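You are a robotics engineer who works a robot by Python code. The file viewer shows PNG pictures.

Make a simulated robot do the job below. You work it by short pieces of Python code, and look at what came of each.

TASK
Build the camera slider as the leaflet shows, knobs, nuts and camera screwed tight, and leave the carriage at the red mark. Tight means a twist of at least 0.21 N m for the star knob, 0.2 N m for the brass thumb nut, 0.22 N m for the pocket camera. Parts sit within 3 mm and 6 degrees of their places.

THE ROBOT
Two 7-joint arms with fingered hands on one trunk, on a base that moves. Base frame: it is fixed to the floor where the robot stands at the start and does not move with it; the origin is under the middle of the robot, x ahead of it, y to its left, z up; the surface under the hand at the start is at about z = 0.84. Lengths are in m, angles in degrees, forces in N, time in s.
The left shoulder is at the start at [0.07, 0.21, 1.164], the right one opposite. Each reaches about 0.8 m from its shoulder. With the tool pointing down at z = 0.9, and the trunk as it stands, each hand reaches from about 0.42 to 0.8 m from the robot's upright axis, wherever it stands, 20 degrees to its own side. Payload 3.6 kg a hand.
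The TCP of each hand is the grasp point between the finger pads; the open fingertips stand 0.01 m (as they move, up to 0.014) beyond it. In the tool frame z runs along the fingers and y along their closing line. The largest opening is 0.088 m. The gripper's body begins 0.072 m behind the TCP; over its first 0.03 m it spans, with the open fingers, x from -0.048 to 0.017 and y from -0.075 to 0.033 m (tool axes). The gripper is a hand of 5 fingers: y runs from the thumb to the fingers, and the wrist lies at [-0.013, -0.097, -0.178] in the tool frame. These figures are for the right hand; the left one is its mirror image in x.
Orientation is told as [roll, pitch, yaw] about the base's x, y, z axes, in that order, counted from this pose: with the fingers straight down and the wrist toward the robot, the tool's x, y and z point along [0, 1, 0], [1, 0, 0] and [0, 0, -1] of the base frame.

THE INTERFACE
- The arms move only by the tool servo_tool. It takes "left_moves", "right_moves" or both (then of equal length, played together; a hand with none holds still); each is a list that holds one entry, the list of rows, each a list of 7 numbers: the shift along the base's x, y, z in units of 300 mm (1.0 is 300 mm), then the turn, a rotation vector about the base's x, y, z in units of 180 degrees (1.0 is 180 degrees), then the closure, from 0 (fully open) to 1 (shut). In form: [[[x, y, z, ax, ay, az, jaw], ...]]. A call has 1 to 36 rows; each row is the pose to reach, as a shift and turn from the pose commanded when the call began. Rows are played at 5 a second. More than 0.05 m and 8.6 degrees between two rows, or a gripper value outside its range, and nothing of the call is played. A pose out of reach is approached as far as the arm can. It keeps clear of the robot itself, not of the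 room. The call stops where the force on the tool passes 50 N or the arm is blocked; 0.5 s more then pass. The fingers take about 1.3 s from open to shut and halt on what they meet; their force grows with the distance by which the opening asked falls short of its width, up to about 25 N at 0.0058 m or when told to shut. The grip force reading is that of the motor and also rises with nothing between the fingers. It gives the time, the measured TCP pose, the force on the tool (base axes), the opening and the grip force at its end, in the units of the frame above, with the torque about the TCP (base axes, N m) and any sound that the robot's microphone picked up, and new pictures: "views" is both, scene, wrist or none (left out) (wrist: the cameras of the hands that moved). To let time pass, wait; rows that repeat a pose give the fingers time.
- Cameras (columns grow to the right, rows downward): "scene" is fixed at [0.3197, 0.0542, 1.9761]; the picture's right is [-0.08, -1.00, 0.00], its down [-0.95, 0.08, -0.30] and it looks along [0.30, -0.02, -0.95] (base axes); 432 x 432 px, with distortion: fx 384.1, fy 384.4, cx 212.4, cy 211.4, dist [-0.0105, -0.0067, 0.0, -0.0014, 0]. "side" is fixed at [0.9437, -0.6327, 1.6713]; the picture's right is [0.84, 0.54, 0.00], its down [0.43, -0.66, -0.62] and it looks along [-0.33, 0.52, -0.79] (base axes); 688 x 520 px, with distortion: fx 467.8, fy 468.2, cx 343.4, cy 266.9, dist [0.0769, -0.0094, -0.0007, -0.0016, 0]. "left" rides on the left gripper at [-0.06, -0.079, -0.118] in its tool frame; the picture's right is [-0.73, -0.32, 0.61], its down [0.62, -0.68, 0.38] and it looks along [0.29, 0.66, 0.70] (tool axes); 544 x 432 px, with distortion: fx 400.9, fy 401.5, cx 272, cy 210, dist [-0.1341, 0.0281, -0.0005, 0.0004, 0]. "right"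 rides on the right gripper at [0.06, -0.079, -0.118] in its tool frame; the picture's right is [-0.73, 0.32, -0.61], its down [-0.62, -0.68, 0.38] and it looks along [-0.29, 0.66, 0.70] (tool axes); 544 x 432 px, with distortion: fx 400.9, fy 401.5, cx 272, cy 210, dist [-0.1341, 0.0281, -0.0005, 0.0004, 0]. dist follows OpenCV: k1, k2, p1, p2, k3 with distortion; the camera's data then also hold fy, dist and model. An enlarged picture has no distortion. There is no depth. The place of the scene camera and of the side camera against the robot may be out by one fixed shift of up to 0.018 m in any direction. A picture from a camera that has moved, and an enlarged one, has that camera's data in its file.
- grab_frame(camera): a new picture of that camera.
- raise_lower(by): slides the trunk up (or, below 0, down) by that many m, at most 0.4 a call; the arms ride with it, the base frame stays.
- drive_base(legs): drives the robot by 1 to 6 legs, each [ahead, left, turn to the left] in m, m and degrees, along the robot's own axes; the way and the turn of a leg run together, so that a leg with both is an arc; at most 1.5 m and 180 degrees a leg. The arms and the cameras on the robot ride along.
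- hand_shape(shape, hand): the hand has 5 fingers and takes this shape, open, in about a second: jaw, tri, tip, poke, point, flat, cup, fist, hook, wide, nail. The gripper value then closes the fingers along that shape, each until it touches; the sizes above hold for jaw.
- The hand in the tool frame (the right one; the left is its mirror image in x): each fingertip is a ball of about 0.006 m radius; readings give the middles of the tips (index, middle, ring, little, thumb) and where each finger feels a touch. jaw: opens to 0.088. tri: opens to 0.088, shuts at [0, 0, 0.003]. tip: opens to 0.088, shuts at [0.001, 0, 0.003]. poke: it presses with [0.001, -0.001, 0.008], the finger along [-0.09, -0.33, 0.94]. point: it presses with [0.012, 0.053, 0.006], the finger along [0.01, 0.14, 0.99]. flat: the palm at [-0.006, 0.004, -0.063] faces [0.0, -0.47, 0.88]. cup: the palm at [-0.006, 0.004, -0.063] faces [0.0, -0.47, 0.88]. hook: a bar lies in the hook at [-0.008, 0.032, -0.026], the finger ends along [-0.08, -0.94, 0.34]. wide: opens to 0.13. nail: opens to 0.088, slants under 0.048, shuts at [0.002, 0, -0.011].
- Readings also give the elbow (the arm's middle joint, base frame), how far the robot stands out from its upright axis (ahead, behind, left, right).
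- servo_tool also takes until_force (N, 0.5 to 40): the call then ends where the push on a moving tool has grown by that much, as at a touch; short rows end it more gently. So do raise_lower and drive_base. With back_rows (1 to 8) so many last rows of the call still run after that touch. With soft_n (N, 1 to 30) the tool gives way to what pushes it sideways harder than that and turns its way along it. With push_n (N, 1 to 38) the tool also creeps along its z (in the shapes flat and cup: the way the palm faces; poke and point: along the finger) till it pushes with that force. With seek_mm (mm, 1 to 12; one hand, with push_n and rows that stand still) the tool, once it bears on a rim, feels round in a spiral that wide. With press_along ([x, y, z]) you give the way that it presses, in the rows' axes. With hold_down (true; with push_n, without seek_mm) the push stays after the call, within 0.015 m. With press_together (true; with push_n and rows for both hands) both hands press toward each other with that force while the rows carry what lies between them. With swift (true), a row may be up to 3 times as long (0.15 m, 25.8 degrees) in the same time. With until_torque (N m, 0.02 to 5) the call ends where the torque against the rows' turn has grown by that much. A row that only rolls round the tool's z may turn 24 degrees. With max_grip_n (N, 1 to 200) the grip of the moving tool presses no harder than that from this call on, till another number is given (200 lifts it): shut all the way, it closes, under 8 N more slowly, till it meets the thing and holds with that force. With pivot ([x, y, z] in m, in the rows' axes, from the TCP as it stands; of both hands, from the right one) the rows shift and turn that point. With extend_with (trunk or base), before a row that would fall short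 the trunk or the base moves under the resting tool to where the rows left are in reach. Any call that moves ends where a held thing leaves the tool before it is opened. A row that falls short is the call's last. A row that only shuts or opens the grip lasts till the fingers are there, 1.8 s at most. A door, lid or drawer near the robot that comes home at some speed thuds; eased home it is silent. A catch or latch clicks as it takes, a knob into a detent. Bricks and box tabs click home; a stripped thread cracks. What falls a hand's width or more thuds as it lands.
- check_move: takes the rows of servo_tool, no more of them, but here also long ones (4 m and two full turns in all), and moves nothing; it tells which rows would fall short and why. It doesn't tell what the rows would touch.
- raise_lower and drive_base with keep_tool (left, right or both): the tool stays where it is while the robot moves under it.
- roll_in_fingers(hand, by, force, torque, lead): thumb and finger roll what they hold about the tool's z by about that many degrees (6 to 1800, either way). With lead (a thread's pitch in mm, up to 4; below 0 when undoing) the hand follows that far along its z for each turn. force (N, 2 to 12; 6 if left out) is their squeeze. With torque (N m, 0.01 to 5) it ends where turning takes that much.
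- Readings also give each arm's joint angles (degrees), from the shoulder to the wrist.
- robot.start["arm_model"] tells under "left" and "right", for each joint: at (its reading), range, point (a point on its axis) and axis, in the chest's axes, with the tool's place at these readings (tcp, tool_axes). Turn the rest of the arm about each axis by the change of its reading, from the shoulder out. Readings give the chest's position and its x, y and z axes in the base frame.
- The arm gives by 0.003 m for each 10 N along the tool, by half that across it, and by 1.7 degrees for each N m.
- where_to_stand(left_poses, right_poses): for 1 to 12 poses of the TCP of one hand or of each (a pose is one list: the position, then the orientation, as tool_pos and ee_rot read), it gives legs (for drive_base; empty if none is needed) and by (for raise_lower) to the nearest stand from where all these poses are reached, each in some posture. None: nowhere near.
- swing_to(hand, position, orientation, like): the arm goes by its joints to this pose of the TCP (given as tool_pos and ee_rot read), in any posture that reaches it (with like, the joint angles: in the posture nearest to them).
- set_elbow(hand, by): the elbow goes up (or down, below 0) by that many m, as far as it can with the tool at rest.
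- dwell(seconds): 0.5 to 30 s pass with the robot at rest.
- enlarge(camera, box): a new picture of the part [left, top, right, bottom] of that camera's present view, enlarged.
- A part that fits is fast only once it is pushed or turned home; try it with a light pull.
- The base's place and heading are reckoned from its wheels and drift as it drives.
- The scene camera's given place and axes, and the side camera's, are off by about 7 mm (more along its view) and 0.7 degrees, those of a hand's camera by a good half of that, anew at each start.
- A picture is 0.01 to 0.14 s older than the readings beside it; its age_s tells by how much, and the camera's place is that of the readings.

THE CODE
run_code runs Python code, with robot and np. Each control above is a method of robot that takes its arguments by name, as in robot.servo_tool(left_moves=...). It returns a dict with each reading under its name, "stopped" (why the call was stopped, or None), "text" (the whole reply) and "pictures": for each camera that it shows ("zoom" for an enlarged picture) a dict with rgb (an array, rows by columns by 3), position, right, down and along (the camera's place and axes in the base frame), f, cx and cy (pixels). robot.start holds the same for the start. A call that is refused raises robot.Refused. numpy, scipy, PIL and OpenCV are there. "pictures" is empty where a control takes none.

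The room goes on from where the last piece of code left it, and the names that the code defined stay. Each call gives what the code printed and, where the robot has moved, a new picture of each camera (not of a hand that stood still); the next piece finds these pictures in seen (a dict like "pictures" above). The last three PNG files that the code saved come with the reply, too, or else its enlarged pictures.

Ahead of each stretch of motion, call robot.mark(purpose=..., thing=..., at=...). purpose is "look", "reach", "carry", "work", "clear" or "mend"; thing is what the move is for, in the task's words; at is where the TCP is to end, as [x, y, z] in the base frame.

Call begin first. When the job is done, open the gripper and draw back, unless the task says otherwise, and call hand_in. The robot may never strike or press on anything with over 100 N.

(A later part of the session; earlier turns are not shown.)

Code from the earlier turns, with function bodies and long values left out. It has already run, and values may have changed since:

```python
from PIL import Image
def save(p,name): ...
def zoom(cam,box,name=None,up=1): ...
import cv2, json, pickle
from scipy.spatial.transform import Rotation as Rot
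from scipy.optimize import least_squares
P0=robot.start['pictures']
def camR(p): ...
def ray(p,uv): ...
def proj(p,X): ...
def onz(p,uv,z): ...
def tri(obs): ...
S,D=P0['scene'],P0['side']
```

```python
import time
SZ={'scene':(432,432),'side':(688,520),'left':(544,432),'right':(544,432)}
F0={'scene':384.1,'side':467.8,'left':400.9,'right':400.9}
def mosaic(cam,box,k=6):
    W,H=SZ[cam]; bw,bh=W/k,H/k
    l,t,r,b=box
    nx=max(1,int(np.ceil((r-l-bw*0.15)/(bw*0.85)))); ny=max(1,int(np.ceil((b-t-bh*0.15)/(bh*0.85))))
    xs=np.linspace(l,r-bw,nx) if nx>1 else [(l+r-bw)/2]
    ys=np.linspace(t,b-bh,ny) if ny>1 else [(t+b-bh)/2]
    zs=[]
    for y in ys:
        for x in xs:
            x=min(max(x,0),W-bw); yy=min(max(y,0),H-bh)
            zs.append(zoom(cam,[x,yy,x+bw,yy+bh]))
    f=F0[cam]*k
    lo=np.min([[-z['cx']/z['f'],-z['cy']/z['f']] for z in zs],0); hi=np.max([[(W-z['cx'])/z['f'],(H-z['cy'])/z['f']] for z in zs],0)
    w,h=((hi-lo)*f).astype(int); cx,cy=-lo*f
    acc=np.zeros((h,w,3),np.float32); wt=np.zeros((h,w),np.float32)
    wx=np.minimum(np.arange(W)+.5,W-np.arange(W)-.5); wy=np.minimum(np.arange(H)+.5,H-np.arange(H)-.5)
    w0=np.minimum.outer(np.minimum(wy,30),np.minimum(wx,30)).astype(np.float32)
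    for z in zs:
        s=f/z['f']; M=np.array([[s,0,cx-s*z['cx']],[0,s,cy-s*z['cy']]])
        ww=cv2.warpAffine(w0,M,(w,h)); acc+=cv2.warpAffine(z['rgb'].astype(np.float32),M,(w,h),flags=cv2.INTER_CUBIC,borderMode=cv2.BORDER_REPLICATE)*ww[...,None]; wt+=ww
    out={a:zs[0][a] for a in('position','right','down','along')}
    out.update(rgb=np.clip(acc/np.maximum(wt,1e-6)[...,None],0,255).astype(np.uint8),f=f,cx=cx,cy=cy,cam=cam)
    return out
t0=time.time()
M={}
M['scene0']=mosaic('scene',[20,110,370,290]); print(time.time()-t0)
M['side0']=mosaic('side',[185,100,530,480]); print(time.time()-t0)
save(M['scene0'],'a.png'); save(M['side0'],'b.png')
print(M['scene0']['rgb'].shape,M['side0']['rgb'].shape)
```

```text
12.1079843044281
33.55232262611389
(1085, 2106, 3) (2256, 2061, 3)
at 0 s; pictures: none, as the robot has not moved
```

View /workdir/runs/start0/a.png

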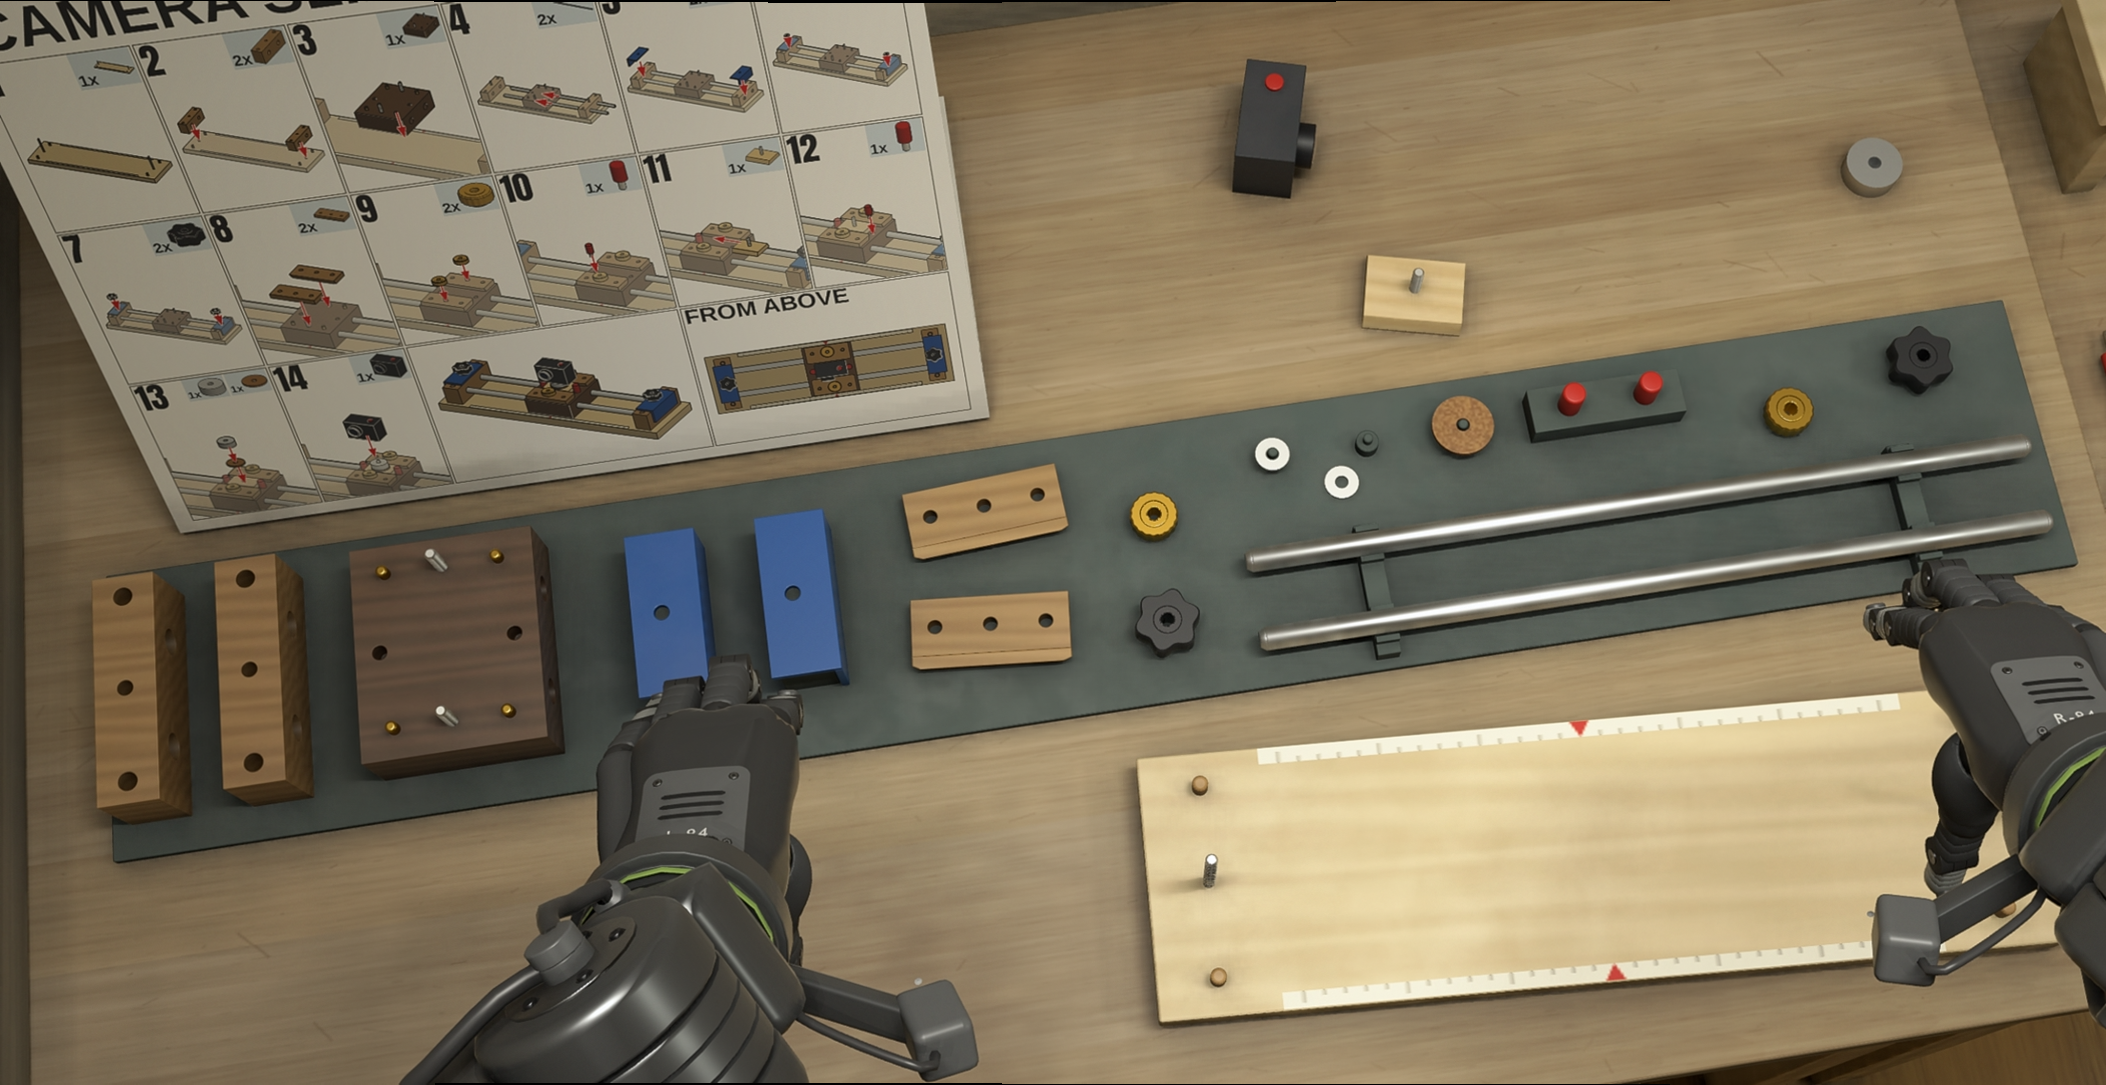

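```python
M['left0']=mosaic('left',[160,0,544,432]); M['right0']=mosaic('right',[0,0,330,432])
for k in('left0','right0'):
    print(M[k]['rgb'].shape)
Image.fromarray(M['left0']['rgb']).reduce(3).save('a.png');Image.fromarray(M['right0']['rgb']).reduce(3).save('b.png')
```

```text
(2874, 2541, 3)
(2880, 2198, 3)
at 0 s; pictures: a.png, b.png
```

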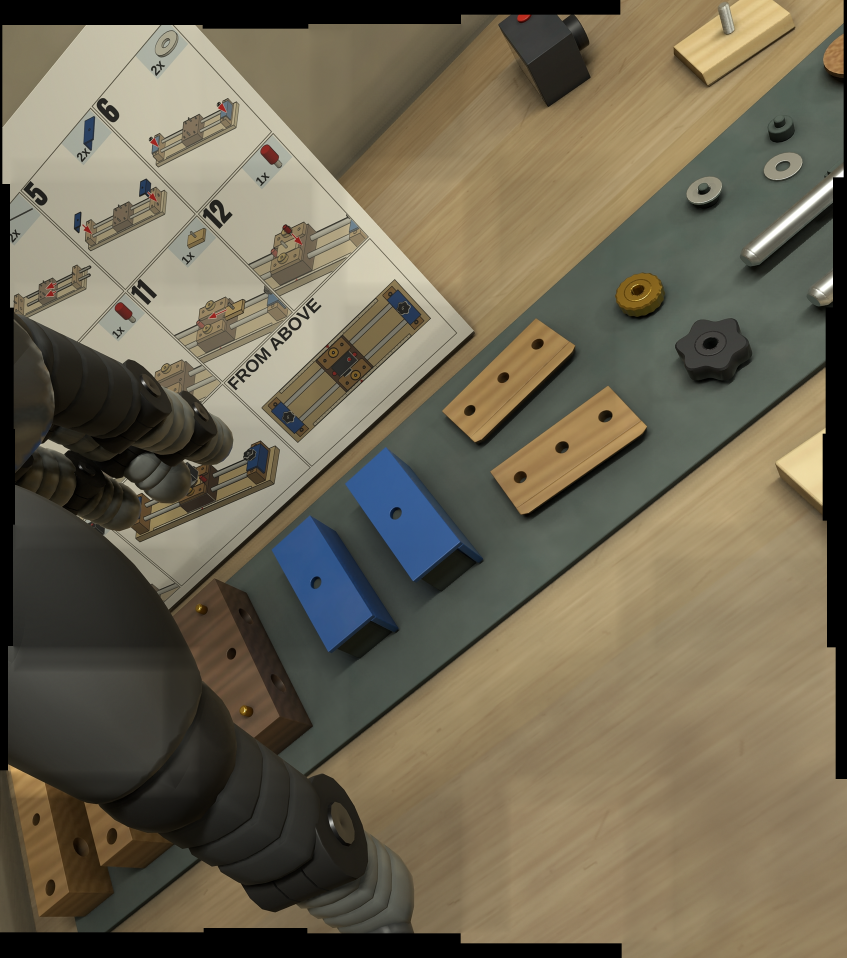

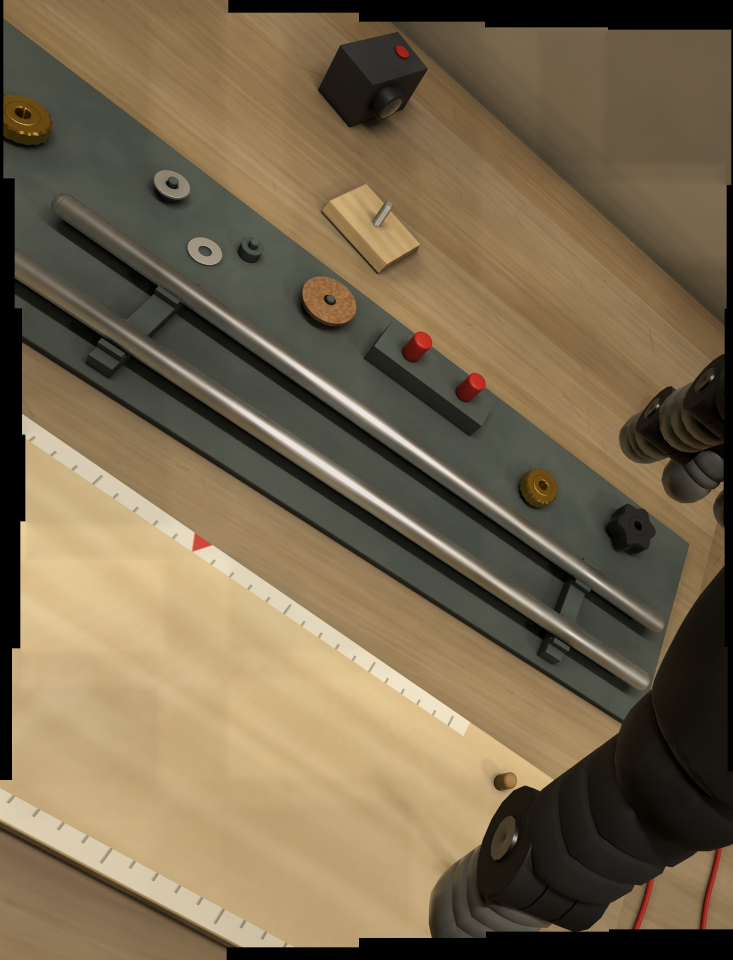

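View /workdir/runs/start0/b.png

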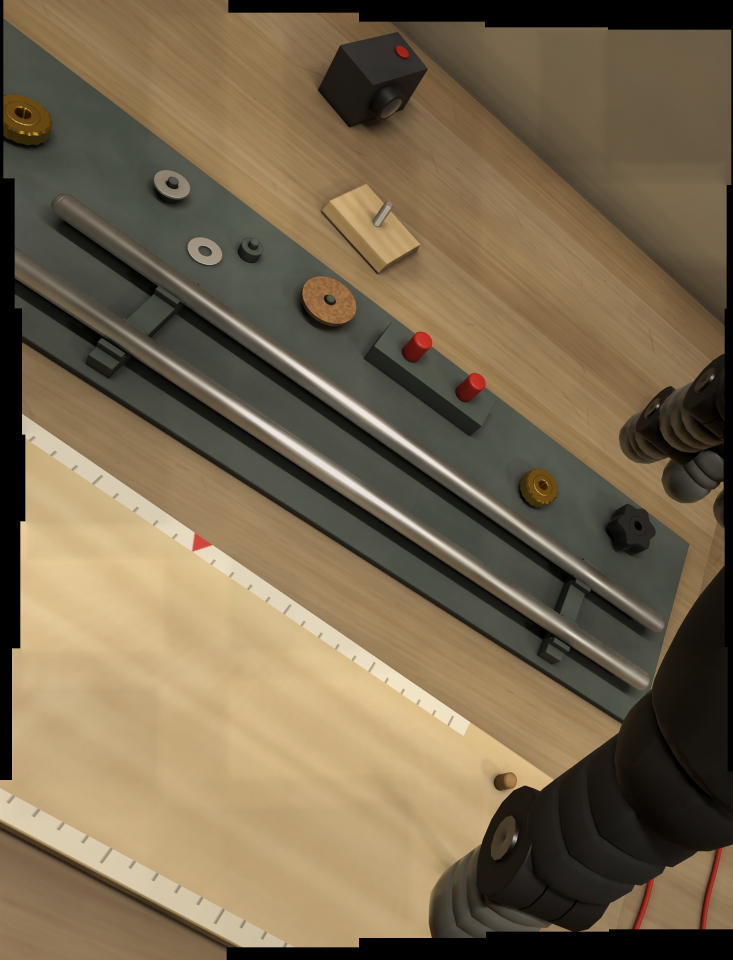

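```python
Image.fromarray(M['side0']['rgb']).save('side0.jpg',quality=95)
Image.fromarray(M['scene0']['rgb']).save('scene0.jpg',quality=95)
```

```text
at 0 s; pictures: none, as the robot has not moved
```

View /workdir/runs/start0/side0.jpg

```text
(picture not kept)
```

```python
from scipy.ndimage import map_coordinates, gaussian_filter
k=2061/1842
raw={'scene0':dict(ebA_f=(123,596),ebA_m=(125,688),ebA_n=(127,781),ebB_f=(245,578),ebB_m=(249,669),ebB_n=(253,762),car_l=(380,653),car_r=(515,633),capA=(661,612),capB=(793,593),
 rf_l=(930,517),rf_m=(984,506),rf_r=(1037,495),rn_l=(935,627),rn_m=(990,623),rn_r=(1046,620),nutL=(1154,514),knobL=(1167,619),w1=(1272,454),w2=(1341,482),cork=(1463,425),nutR=(1790,409),knobR=(1923,355),spacer=(1874,162),button=(1274,82),
 bFL=(1138,759),bNL=(1160,1020),dFL=(1200,784),dNL=(1218,976),sL=(1211,859),mkF=(1580,736),mkN=(1615,964),mNL=(114,861),mFR=(2002,300),mNR=(2077,564)),
 'side0':{a:(b[0]*k,b[1]*k) for a,b in dict(ebA_n=(1485,103),ebA_m=(1570,128),ebA_f=(1657,154),ebB_n=(1446,162),ebB_m=(1532,189),ebB_f=(1621,216),car_l=(1490,261),car_r=(1443,336),capA=(1389,425),capB=(1338,508),
 rn_l=(1232,621),rn_m=(1202,658),rn_r=(1171,696),rf_l=(1349,674),rf_m=(1329,716),rf_r=(1309,759),knobL=(1091,764),nutL=(1213,826),w1=(1201,962),w2=(1124,1014),cork=(1097,1141),nutR=(843,1477),knobR=(780,1674),spacer=(1091,1882),button=(1665,1188),
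 bFL=(977,674),bNL=(737,564),bNR=(68,1268),bFR=(339,1441),dNL=(731,600),dFL=(909,684),dNR=(151,1215),dFR=(348,1338),sL=(818,564),sR=(222,1208),mkN=(453,882),mkF=(678,1004),mNL=(1438,130),mNR=(393,1673),mFR=(778,1895)).items()},
 'left0':{a:(b[0]*3+1,b[1]*3+1) for a,b in dict(capA=(316,582),capB=(396,513),rf_l=(470,410),rf_m=(503,377),rf_r=(538,344),rn_l=(520,477),rn_m=(562,447),rn_r=(605,416),nutL=(638,290),knobL=(710,343),w1=(704,190),w2=(783,166),car_r=(231,653),ebA_m=(36,819),ebA_n=(50,887),ebB_n=(112,836),bFL=(776,467)).items()},
 'right0':{a:(b[0]*3+1,b[1]*3+1) for a,b in dict(nutL=(23,113),w1=(172,185),w2=(205,251),cork=(329,300),button=(402,52),nutR=(542,485),knobR=(637,525),mkF=(193,551),dFR=(509,779),mFR=(689,545)).items()}}
names=sorted({n for v in raw.values() for n in v})
PT={}
for n in names:
    ob=[(M[m],raw[m][n]) for m in raw if n in raw[m]]
    PT[n]=tri(ob)[0] if len(ob)>1 else onz(ob[0][0],ob[0][1],0.865)
def circ(X,r,nrm=(0,0,1),n=48):
    nrm=np.array(nrm,float);nrm/=np.linalg.norm(nrm);a=np.cross(nrm,[1,0,0] if abs(nrm[0])<.9 else [0,1,0]);a/=np.linalg.norm(a);b=np.cross(nrm,a)
    t=np.linspace(0,2*np.pi,n,endpoint=False);return np.array(X)+r*(np.outer(np.cos(t),a)+np.outer(np.sin(t),b))
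def fitcirc(p,uv,X,rs,nrm=(0,0,1),srch=5,sig=0.8):
    # centre (pixel) and radius of a circle near uv
    X=np.array(X,float); c0=proj(p,X); uv=np.array(uv,float)
    big=np.abs(proj(p,circ(X,max(rs),nrm))-c0).max()+srch+8
    x0,y0=max(0,int(uv[0]-big)),max(0,int(uv[1]-big)); sub=np.sqrt(p['rgb'][y0:int(uv[1]+big),x0:int(uv[0]+big)].astype(np.float32))
    sub=np.stack([gaussian_filter(sub[...,i],sig) for i in range(3)],-1)
    def score(dus,r):
        E=proj(p,circ(X,r,nrm))-c0; T=np.roll(E,-1,0)-np.roll(E,1,0); N=np.c_[T[:,1],-T[:,0]]; N/=np.linalg.norm(N,axis=1)[:,None]
        Q=uv-[x0,y0]+dus[:,None,:]+E[None]
        g=0
        for i in range(3):
            a=map_coordinates(sub[...,i],[(Q+N)[...,1],(Q+N)[...,0]],order=1,mode='nearest');b=map_coordinates(sub[...,i],[(Q-N)[...,1],(Q-N)[...,0]],order=1,mode='nearest');g=g+(a-b)**2
        return (g**0.3).mean(1)
    def grid(s,st): g=np.arange(-s,s+1e-6,st); return np.array(np.meshgrid(g,g)).reshape(2,-1).T
    best=(-1,)
    G=grid(srch,max(1,srch/8))
    for r in rs:
        s=score(G,r);i=s.argmax()
        if s[i]>best[0]:best=(s[i],G[i],r)
    G=grid(max(1,srch/8),max(1,srch/8)/6)+best[1];r0=best[2];dr=(rs[1]-rs[0]) if len(rs)>1 else 0
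    for r in np.linspace(r0-dr,r0+dr,7):
        s=score(G,r);i=s.argmax()
        if s[i]>best[0]:best=(s[i],G[i],r)
    return uv+best[1],best[2],best[0]
RR={}
for n in names:
    if n[:2]=='eb': RR[n]=(.003,.0055)
    elif n[:3] in('car','cap','rf_','rn_'): RR[n]=(.0028,.0045)
RR.update(nutL=(.006,.0085),nutR=(.006,.0085),knobL=(.006,.0085),knobR=(.006,.0085),w1=(.008,.0105),w2=(.008,.0105),cork=(.014,.018),spacer=(.014,.018),button=(.0035,.0055))
OBS={m:{} for m in raw};tiles=[]
for n in names:
    s=n
    for m in raw:
        if n not in raw[m]: continue
        uv=np.array(raw[m][n],float);r=None
        if n in RR:
            uv,r,sc=fitcirc(M[m],uv,PT[n],np.arange(RR[n][0],RR[n][1],.00025)); s+=f' {m[:2]} r={r*1000:.2f} d={(uv-raw[m][n]).round(1)}'
        OBS[m][n]=uv
    if n in RR: print(s)
def tile(p,uv,half=30,sz=120,label='',pts=None):
    s=sz/(2*half); A=np.array([[s,0,sz/2-s*uv[0]],[0,s,sz/2-s*uv[1]]]); t=cv2.warpAffine(np.ascontiguousarray(p['rgb']).astype(np.uint8),A,(sz,sz),flags=cv2.INTER_CUBIC)
    t=(255*(t/255.)**0.7).astype(np.uint8)
    cv2.drawMarker(t,(sz//2,sz//2),(0,255,0),cv2.MARKER_CROSS,9,1); cv2.putText(t,label,(2,11),0,.38,(255,0,255),1); return t
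def sheet(ts,cols,name):
    while len(ts)%cols: ts.append(np.zeros_like(ts[0]))
    Image.fromarray(np.vstack([np.hstack(ts[i:i+cols]) for i in range(0,len(ts),cols)])).save(name)
sheet([tile(M[m],OBS[m][n],30 if m[0]=='s' else 40,110,m[:2]+n) for m in OBS for n in OBS[m]],11,'a.png')
```

```text
button sc r=4.83 d=[ 0.2 -1. ] si r=4.75 d=[ 1.  -0.7] ri r=4.92 d=[-0.2 -2.5]
capA sc r=3.88 d=[0.2 0. ] si r=3.63 d=[0.2 0.7] le r=3.80 d=[-1.7  0.5]
capB sc r=3.97 d=[-0.8 -0.5] si r=3.63 d=[-0.3  0.7] le r=3.80 d=[-2.2 -0.5]
car_l sc r=3.63 d=[-0.7 -0.7] si r=3.38 d=[-0.3  0.7]
car_r sc r=3.63 d=[-0.8 -0.5] si r=3.38 d=[0.7 0. ] le r=3.55 d=[0.  0.7]
cork sc r=16.08 d=[-0.5 -0.7] si r=15.83 d=[-0.8  0. ] ri r=15.92 d=[ 1.2 -1.7]
ebA_f sc r=4.67 d=[-0.7  0.2] si r=4.50 d=[0.  0.5]
ebA_m sc r=3.83 d=[-0.2 -0.5] si r=3.67 d=[0.3 0.7] le r=3.75 d=[-0.8  0. ]
ebA_n sc r=4.67 d=[ 0.3 -0.2] si r=4.42 d=[0.7 0.2] le r=4.58 d=[-0.5  0.5]
ebB_f sc r=4.58 d=[0.  0.3] si r=4.42 d=[0.  0.5]
ebB_m sc r=3.83 d=[0. 0.] si r=3.67 d=[0.7 0.3]
ebB_n sc r=4.67 d=[0.2 0. ] si r=4.50 d=[0.  0.5] le r=4.58 d=[-1.8 -0.7]
knobL sc r=6.50 d=[0. 0.] si r=6.58 d=[0.2 1. ] le r=7.25 d=[-0.2  0. ]
knobR sc r=5.75 d=[-0.8 -5. ] si r=6.58 d=[-0.3  1. ] ri r=6.75 d=[1.  1.3]
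nutL sc r=7.58 d=[4.5 6. ] si r=7.42 d=[-0.2 -0.2] le r=6.75 d=[-2.   0.2] ri r=7.17 d=[-0.2 -0.2]
nutR sc r=7.50 d=[-6.  4.] si r=6.58 d=[-0.3  0.7] ri r=7.17 d=[2.7 0. ]
rf_l sc r=3.63 d=[-0.2 -0.7] si r=3.47 d=[ 0.2 -0.2] le r=3.63 d=[-2.3  0. ]
rf_m sc r=3.63 d=[-0.5 -0.7] si r=3.47 d=[ 0.2 -0.2] le r=3.55 d=[-0.7  0.5]
rf_r sc r=3.63 d=[ 0.  -0.8] si r=3.47 d=[-0.3  0.2] le r=3.55 d=[-3. -1.]
rn_l sc r=3.63 d=[-0.7 -0.3] si r=3.47 d=[0. 0.] le r=3.63 d=[-0.8 -0.8]
rn_m sc r=3.63 d=[0.  0.3] si r=3.47 d=[0. 0.] le r=3.55 d=[-1.5 -0.3]
rn_r sc r=3.72 d=[-0.7  0. ] si r=3.47 d=[ 0.3 -0.2] le r=3.55 d=[-0.3 -0.5]
spacer sc r=15.00 d=[0.2 0.2] si r=14.83 d=[0.2 1. ]
w1 sc r=9.00 d=[-0.2 -0.5] si r=8.83 d=[ 0. -1.] le r=8.75 d=[-1.3 -1.8] ri r=8.83 d=[-0.7 -4.5]
w2 sc r=8.92 d=[ 0.2 -0.5] si r=8.83 d=[0.2 0.2] le r=8.75 d=[-1.8 -0.8] ri r=8.83 d=[-1.2 -1.2]
at 0 s; pictures: a.png
```

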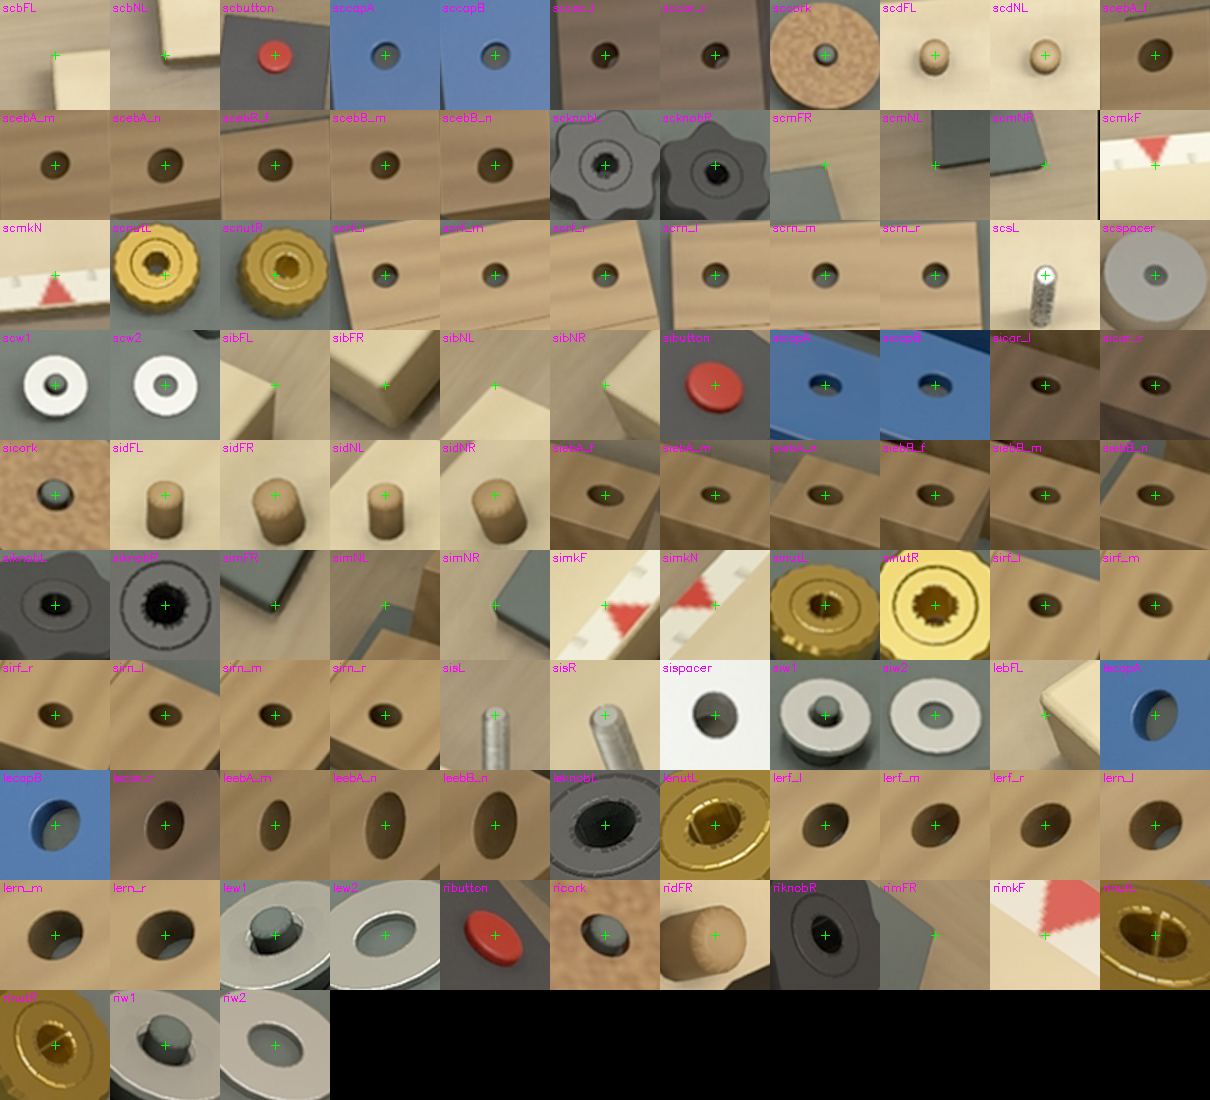

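```python
for n in('nutL','nutR','knobR'): OBS['scene0'][n]=np.array(raw['scene0'][n],float)-[.3,.3]
CAL={c:np.zeros(6) for c in SZ}; PIC={}
def corr(p,cal=None,extra=None):
    cam=p['cam']; c=(CAL[cam] if cal is None else cal).copy()
    if extra is not None: c=c+extra
    R=camR(p); R2=R@Rot.from_rotvec(c[:3]).as_matrix()
    q=dict(p); q['position']=np.array(p['position'])+(c[3:] if cam in('scene','side') else R@c[3:]); q['right'],q['down'],q['along']=R2.T; return q
SAMEZ=[['ebA_f','ebA_m','ebA_n','ebB_f','ebB_m','ebB_n'],['car_l','car_r'],['capA','capB'],['rf_l','rf_m','rf_r','rn_l','rn_m','rn_r'],['nutL','nutR'],['knobL','knobR'],['bFL','bNL','bNR','bFR','mkF','mkN'],['dFL','dNL','dFR','dNR'],['sL','sR'],['mNL','mFR','mNR']]
KNOWN=[]   # (name, xyz, sigma xyz)
EXTRA=[]   # functions of the point dict giving residuals
def wgt(m,n):
    s=0.6 if (n[:2] in('eb','rf','rn','w1','w2','ca','sp','co','bu')) else 1.6
    return s*(1 if m[0]=='s' else 1.5)*M[m].get('sig',1)
def bundle(verbose=True):
    global CAL,PIC
    nm=sorted({n for v in OBS.values() for n in v}); ix={n:i for i,n in enumerate(nm)}
    hp=[m for m in OBS if M[m]['cam'] in('left','right')]; cams=list(SZ)
    x0=np.r_[np.concatenate([CAL[c] for c in cams]),np.zeros(3),np.concatenate([PIC.get(m,np.zeros(6)) for m in hp]),np.concatenate([PT[n] for n in nm])]
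    o=27+6*len(hp)
    pre={m:(camR(M[m]),np.array(M[m]['position']),[ix[n] for n in OBS[m]],np.array([OBS[m][n] for n in OBS[m]]),np.array([wgt(m,n) for n in OBS[m]])) for m in OBS if len(OBS[m])}
    def f(x,rep=False):
        cal={c:x[6*i:6*i+6] for i,c in enumerate(cams)}; sh=x[24:27]; X=x[o:].reshape(-1,3); r=[]
        for m,(R,pos,ii,uv,w) in pre.items():
            p=M[m];c=cal[p['cam']]
            if m in hp: e=x[27+6*hp.index(m):33+6*hp.index(m)]; c=c+e; r+= [e[:3]/np.radians(.08),e[3:]/.0004]; pp=pos+R@c[3:]
            else: pp=pos+c[3:]
            C=(X[ii]-pp)@(R@Rot.from_rotvec(c[:3]).as_matrix())
            d=np.c_[C[:,0]/C[:,2]*p['f']+p['cx'],C[:,1]/C[:,2]*p['f']+p['cy']]-uv
            if rep: print(m,'rms',np.sqrt((d**2).mean()).round(2),{n:d[j].round(1).tolist() for j,n in enumerate(OBS[m]) if np.abs(d[j]).max()>2.5*w[j]})
            r.append((d/w[:,None]).ravel())
        for c in cams:
            if c in('scene','side'): r+=[cal[c][:3]/np.radians(.5),(cal[c][3:]-sh)/.006]
            else: r+=[cal[c][:3]/np.radians(.3),cal[c][3:]/.003]
        r.append(sh/.008)
        for g in SAMEZ:
            z=np.array([X[ix[n],2] for n in g if n in ix]); 
            if len(z): r.append((z-z.mean())/.0002)
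        for n,Y,s in KNOWN: r.append((X[ix[n]]-Y)/s)
        if EXTRA:
            Pd={n:X[ix[n]] for n in nm}
            for e in EXTRA: r.append(np.atleast_1d(e(Pd)))
        r.append(((X-x0[o:].reshape(-1,3))/.2).ravel())
        return np.concatenate(r)
    s=least_squares(f,x0,x_scale=1e-3,loss='soft_l1',f_scale=2.)
    x=s.x
    CAL={c:x[6*i:6*i+6].copy() for i,c in enumerate(cams)}
    PIC={m:x[27+6*i:33+6*i].copy() for i,m in enumerate(hp)}
    for n in nm: PT[n]=x[o+3*ix[n]:o+3*ix[n]+3].copy()
    if verbose:
        f(x,True); cov=np.linalg.pinv(s.jac.T@s.jac); sd=np.sqrt(np.diag(cov))
        for i,c in enumerate(cams): print(c,np.degrees(CAL[c][:3]).round(2),(CAL[c][3:]*1000).round(1),'+-',(sd[6*i+3:6*i+6]*1000).round(1))
        print('sd of points',(np.median(sd[o:].reshape(-1,3),0)*1000).round(2))
bundle()
for n in names: print(n,PT[n])
```

```text
scene0 rms 0.49 {}
side0 rms 0.45 {}
left0 rms 0.87 {}
right0 rms 0.91 {}
scene [-0.22  0.21  0.54] [ 7.8  1.5 -9.4] +- [4.2 3.1 5.6]
side [ 0.34  0.3  -0.06] [10.  -3.2  1.3] +- [5.  5.  3.9]
left [-0.14 -0.07  0.02] [-0.5 -0.5 -4.3] +- [2.4 2.4 2.6]
right [ 0.17 -0.    0.06] [-2.1 -0.2  2.1] +- [2.4 2.4 2.5]
sd of points [3.27 3.03 3.98]
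bFL [0.5928 0.0414 0.8604]
bFR [ 0.5943 -0.3975  0.8605]
bNL [0.4657 0.0406 0.8605]
bNR [ 0.466  -0.3979  0.8605]
button [ 0.9486 -0.0632  0.8846]
capA [0.6841 0.2682 0.8804]
capB [0.6884 0.2034 0.8804]
car_l [0.6748 0.4058 0.8826]
car_r [0.6792 0.3399 0.8826]
cork [ 0.7566 -0.1424  0.8574]
dFL [0.5764 0.0112 0.8709]
dFR [ 0.5763 -0.3678  0.8709]
dNL [0.4826 0.0115 0.8709]
dNR [ 0.4823 -0.3679  0.8709]
ebA_f [0.7136 0.5306 0.8866]
ebA_m [0.6667 0.5273 0.8865]
ebA_n [0.6199 0.5242 0.8865]
ebB_f [0.7176 0.4708 0.8866]
ebB_m [0.6708 0.4676 0.8865]
ebB_n [0.6239 0.4644 0.8866]
knobL [0.6636 0.0194 0.8634]
knobR [ 0.7715 -0.3845  0.8634]
mFR [ 0.8064 -0.4394  0.8453]
mNL [0.5907 0.5469 0.8453]
mNR [ 0.6574 -0.4488  0.8453]
mkF [ 0.5862 -0.1787  0.8605]
mkN [ 0.4726 -0.1784  0.8605]
nutL [0.7217 0.021  0.8586]
nutR [ 0.75   -0.3126  0.8585]
rf_l [0.7312 0.135  0.8559]
rf_m [0.7347 0.1073 0.8559]
rf_r [0.7384 0.0795 0.8558]
rn_l [0.6722 0.1362 0.8558]
rn_m [0.6715 0.1082 0.8558]
rn_r [0.6708 0.0803 0.8559]
sL [0.5296 0.0113 0.9183]
sR [ 0.529  -0.3683  0.9183]
spacer [ 0.8895 -0.3838  0.8523]
w1 [ 0.7499 -0.0427  0.8558]
w2 [ 0.7343 -0.0775  0.8478]
at 0 s; pictures: none, as the robot has not moved
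```

```python
def C(m): return corr(M[m],extra=PIC.get(m))
sc,si,le,ri=C('scene0'),C('side0'),C('left0'),C('right0')
def K(u,v): return (u*k,v*k)
def onplane(p,uv,X0,n):
    o,d=ray(p,uv); return o+d*np.dot(np.array(X0)-o,n)/np.dot(d,n)
def quad(c):
    c=np.array(c); print('  centre',c.mean(0),'sides',[round(1000*float(np.linalg.norm(c[i]-c[(i+1)%4])),1) for i in range(4)],'dirs',[round(float(np.degrees(np.arctan2(*(c[(i+1)%4]-c[i])[1::-1]))),1) for i in range(4)]); return c
print('ebB');eb=quad([onz(sc,u,.8866) for u in[(215,562),(275,555),(283,781),(224,791)]])
print('car');ca=quad([onz(sc,u,.8826) for u in[(349,551),(531,528),(546,737),(361,767)]])
print('capB');cb=quad([onz(sc,u,.8804) for u in[(754,519),(822,509),(840,667),(771,678)]])
print('railn');rn=quad([onz(sc,u,.8558) for u in[(910,600),(1069,591),(1072,658),(912,668)]])
u=PT['ebB_f']-PT['ebB_n'];u/=np.linalg.norm(u);nn=np.array([u[1],-u[0],0]);print('eb yaw',np.degrees(np.arctan2(u[1],u[0])))
for uv in[K(1465,221),K(1565,252)]:
    X=onplane(si,uv,PT['ebB_m']+nn*.015,nn); q,r,s=fitcirc(si,uv,X,np.arange(.005,.0085,.00025),nn); X=onplane(si,q,PT['ebB_m']+nn*.015,nn); print('eb side hole',X,r,np.dot(X-PT['ebB_m'],u))
cc=(PT['car_l']+PT['car_r'])/2; nn=PT['car_r']-PT['car_l'];nn[2]=0;nn/=np.linalg.norm(nn);u=np.array([-nn[1],nn[0],0])
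for uv in[K(1377,361),K(1481,396)]:
    X=onplane(si,uv,cc+nn*.045,nn); q,r,s=fitcirc(si,uv,X,np.arange(.005,.0085,.00025),nn); X=onplane(si,q,cc+nn*.045,nn); print('car side hole',X,r,np.dot(X-cc,u))
print('car bottom',onplane(si,K(1320,372),cc+nn*.045,nn),onplane(si,K(1530,441),cc+nn*.045,nn),'top',onplane(si,K(1331,315),cc+nn*.045,nn),onplane(si,K(1541,386),cc+nn*.045,nn))
def crop(p,c,half,name=None,sz=600,step=10):
    s=sz/(2*half); A=np.array([[s,0,sz/2-s*c[0]],[0,s,sz/2-s*c[1]]]); t=cv2.warpAffine(np.ascontiguousarray(p['rgb']).astype(np.uint8),A,(sz,sz),flags=cv2.INTER_CUBIC)
    t=(255*(t/255.)**0.7).astype(np.uint8)
    if name: Image.fromarray(t).save(name)
    return t
def look(p,X,half,sz=600,lines=(),pts=()):
    # crop about a 3D point; returns picture dict of the crop (pixel picks in it are usable directly)
    c=proj(p,X); dist=np.dot(np.array(X)-p['position'],p['along']); h=half*p['f']/dist; s=sz/(2*h)
    q={a:p[a] for a in('position','right','down','along')}; q.update(f=p['f']*s,cx=sz/2+s*(p['cx']-c[0]),cy=sz/2+s*(p['cy']-c[1]),rgb=crop(p,c,h,None,sz)); 
    if 'cam' in p:q['cam']=p['cam']
    q['clean']=q['rgb'].copy()
    for L in lines: cv2.polylines(q['rgb'],[np.round(np.atleast_2d(proj(q,L))*16).astype(np.int32)],False,(0,255,0),1,cv2.LINE_AA,4)
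    for Y in pts: cv2.drawMarker(q['rgb'],tuple(int(round(a)) for a in proj(q,Y)),(255,0,255),cv2.MARKER_CROSS,9,1)
    return q
V=[look(si,[.83,-.125,.85],.04),look(ri,[.83,-.125,.85],.04),look(sc,[.83,-.125,.85],.04),look(le,[.83,-.125,.85],.04)]
sheet([v['rgb'] for v in V],2,'a.png')
W=[look(si,PT['rn_m'],.05),look(le,PT['rn_m'],.05),look(le,PT['capB']-[0,0,.01],.055),look(si,PT['capB']-[0,0,.01],.055)]
sheet([v['rgb'] for v in W],2,'b.png')
```

```text
ebB
  centre [0.6699 0.4675 0.8866] sides [29.4, 115.6, 28.1, 117.0] dirs [-88.0, -176.8, 94.9, 3.9]
car
  centre [0.6761 0.3729 0.8826] sides [90.2, 108.3, 89.3, 111.3] dirs [-87.4, -176.7, 94.5, 3.8]
capB
  centre [0.6883 0.2012 0.8804] sides [34.2, 83.1, 34.0, 83.4] dirs [-86.2, -176.6, 94.4, 3.6]
railn
  centre [0.6684 0.108  0.8558] sides [80.4, 35.3, 80.2, 35.8] dirs [-91.7, 178.0, 88.6, -1.7]
eb yaw 3.9390338785637793
eb side hole [0.645  0.4508 0.8667] 0.006750000000000002 -0.026835018825925695
eb side hole [0.6988 0.4545 0.8668] 0.006750000000000002 0.02707139313476109
car side hole [0.6533 0.3262 0.8654] 0.0061666666666666675 -0.026799815445612326
car side hole [0.7072 0.3298 0.8654] 0.006250000000000001 0.027218919399286834
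car bottom [0.6263 0.3244 0.8469] [0.7359 0.3317 0.8487] top [0.6262 0.3243 0.8827] [0.7337 0.3315 0.8823]
at 0 s; pictures: a.png, b.png
```

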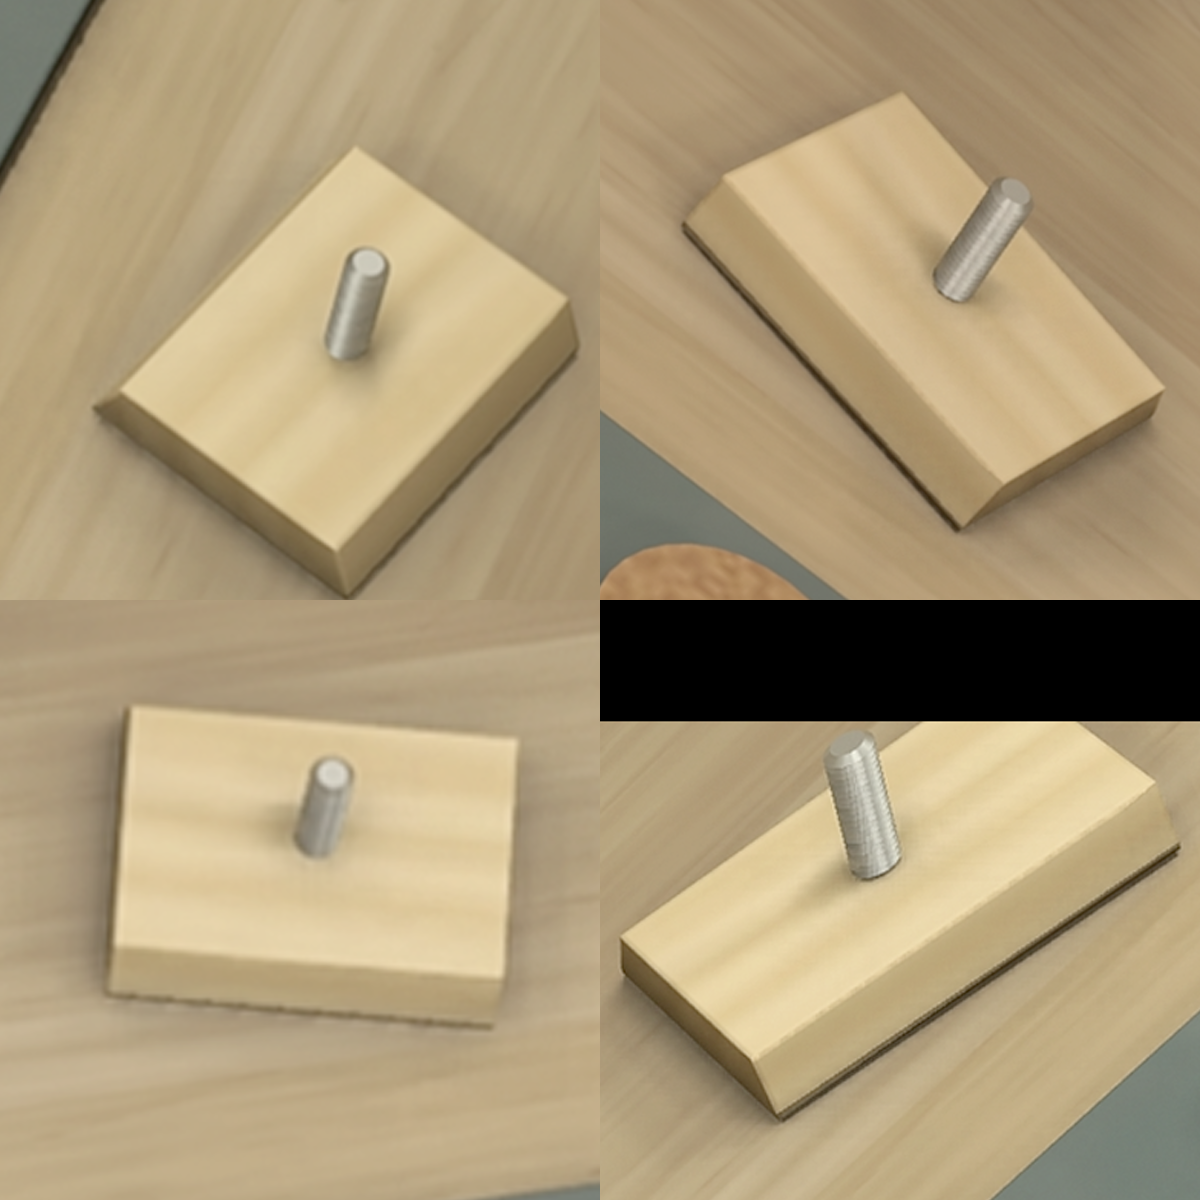

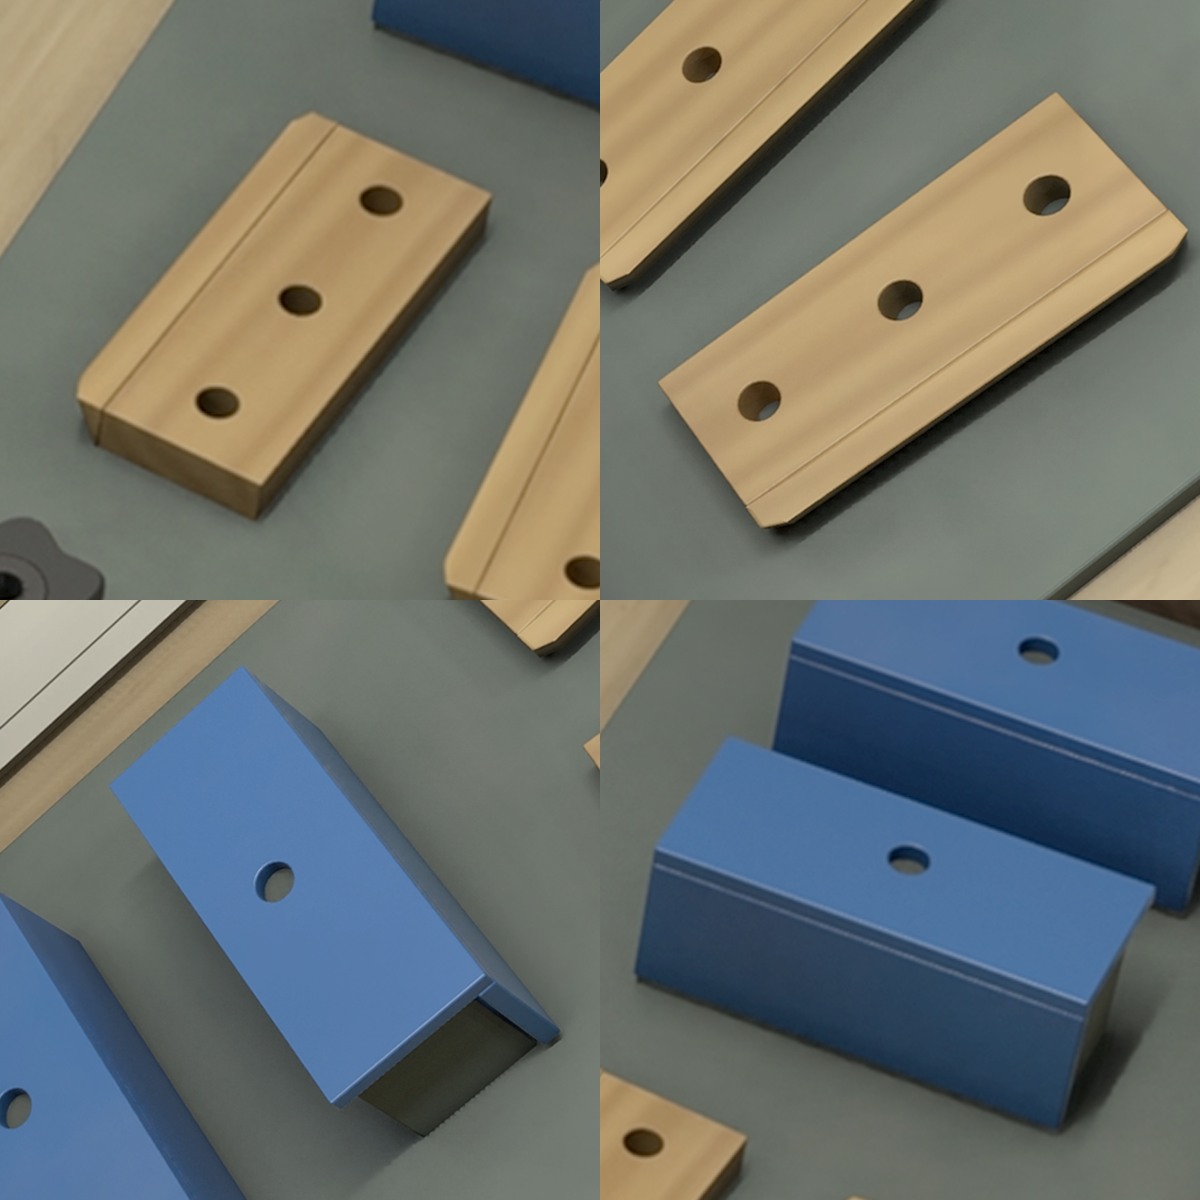

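```python
print('plate top');
pt=[tri([(V[0],a),(V[1],(b[0]-600,b[1])),(V[2],(c[0],c[1]-600))]) for a,b,c in[((357,147),(727,177),(116,945)),((568,298),(903,92),(131,706)),((337,549),(1163,389),(518,739)),((120,393),(1003,483),(503,977))]]
print(pt); quad([p[0] for p in pt])
print('plate bottom',tri([(V[0],(94,408)),(V[1],(360,527)),(V[2],(492,425))]),tri([(V[1],(83,226)),(V[2],(107,393)),(V[3],(180,515))]))
print('stud top',tri([(V[0],(368,263)),(V[1],(413,192)),(V[2],(332,175)),(V[3],(248,143))]))
# rods
print('rod ends', tri([(sc,(1261,641)),(le,(812*3,300*3))]), tri([(sc,(1247,564)),(le,(744*3,262*3))]), tri([(sc,(2052,520)),(si,K(463,1643))]), tri([(sc,(2030,445)),(si,K(571,1702))]))
print('pins',tri([(sc,(1574,393)),(si,K(1037,1220)),(ri,(423*3,341*3))]),tri([(sc,(1651,382)),(si,K(987,1304)),(ri,(477*3,382*3))]))
print('car studs',tri([(sc,(431,554)),(si,K(1553,292))]),tri([(sc,(441,711)),(si,K(1397,243))]),'pin',tri([(sc,(495,553)),(si,K(1528,347))]))
print('cam');cq=[tri([(sc,a),(si,K(*b))]) for a,b in[((1247,60),(1718,1186)),((1306,65),(1671,1238)),((1294,168),(1539,1144)),((1235,163),(1588,1094))]];print(cq);quad([c[0] for c in cq])
sf=corr(dict(P0['scene'],cam='scene'));df=corr(dict(P0['side'],cam='side'))
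for n,uv in dict(tabNL=(26,322),tabNmid=(200,305),tabNR=(378,275),tabFR=(340,93),tabFL=(25,140),leafBL=(49,198),leafBR=(184,179),cable=(410,250)).items(): print(n,onz(sf,uv,.8425))
print('side tabNL',onz(df,(395,99),.8425),'NR',onz(df,(157,375),.8425),'FL',onz(df,(600,160),.8425))
print('leaflet top',tri([(sf,(171,88)),(df,(608,72))]))
print('base front',onz(sf,(230,353),.25),onz(sf,(230,353),.15),onz(sf,(176,380),.2),onz(sf,(285,380),.2))
zoom('scene',[0,200,432,432],'a.png',2.3); zoom('side',[0,0,420,400],'b.png',1.6)
```

```text
plate top
[(array([ 0.8257, -0.0997,  0.8504]), [0.25, 0.09, 0.19]), (array([ 0.86  , -0.1058,  0.8507]), [0.03, 0.08, 0.08]), (array([ 0.8507, -0.1567,  0.8504]), [0.28, 0.15, 0.25]), (array([ 0.8165, -0.1505,  0.8501]), [0.25, 0.24, 0.03])]
  centre [ 0.8382 -0.1282  0.8504] sides [34.9, 51.7, 34.8, 51.7] dirs [-10.1, -100.3, 169.8, 79.7]
plate bottom (array([ 0.8132, -0.1497,  0.8418]), [0.14, 0.11, 0.05]) (array([ 0.8225, -0.099 ,  0.8414]), [0.11, 0.18, 0.18])
stud top (array([ 0.8381, -0.128 ,  0.8707]), [0.02, 0.1, 0.07, 0.12])
rod ends (array([ 0.6486, -0.0256,  0.8634]), [0.99, 0.99]) (array([ 0.6899, -0.0225,  0.8628]), [1.26, 1.26]) (array([ 0.6765, -0.4326,  0.8628]), [0.53, 0.53]) (array([ 0.7182, -0.4295,  0.8626]), [0.98, 0.98])
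pins (array([ 0.7602, -0.1974,  0.879 ]), [0.06, 0.21, 0.26]) (array([ 0.7625, -0.2372,  0.8795]), [0.02, 0.15, 0.17])
car studs (array([0.7167, 0.3751, 0.9019]), [0.17, 0.17]) (array([0.637 , 0.3702, 0.901 ]), [0.07, 0.07]) pin (array([0.719 , 0.3474, 0.8885]), [0.19, 0.19])
cam
[(array([ 0.9643, -0.0504,  0.8817]), [0.24, 0.24]), (array([ 0.9579, -0.0813,  0.8827]), [0.13, 0.13]), (array([ 0.9007, -0.0682,  0.8794]), [1.3, 1.3]), (array([ 0.9071, -0.0374,  0.879 ]), [1.85, 1.85])]
  centre [ 0.9325 -0.0593  0.8807] sides [31.6, 58.8, 31.5, 58.8] dirs [-101.7, 167.1, 78.3, -12.8]
tabNL [0.3962 0.5758 0.8425]
tabNmid [0.3996 0.0838 0.8425]
tabNR [ 0.4376 -0.4419  0.8425]
tabFR [ 1.0556 -0.4463  0.8425]
tabFL [0.9709 0.6097 0.8425]
leafBL [0.7627 0.5242 0.8425]
leafBR [0.7887 0.1033 0.8425]
cable [ 0.502  -0.5538  0.8425]
side tabNL [0.377  0.5714 0.8425] NR [ 0.4473 -0.4885  0.8425] FL [0.9861 0.6066 0.8425]
leaflet top (array([0.8843, 0.1165, 1.268 ]), [52.38, 52.38])
base front [ 0.2302 -0.0116  0.25  ] [ 0.2245 -0.0155  0.15  ] [0.1404 0.2258 0.2   ] [ 0.0984 -0.2357  0.2   ]
at 0 s; pictures: a.png, b.png
```

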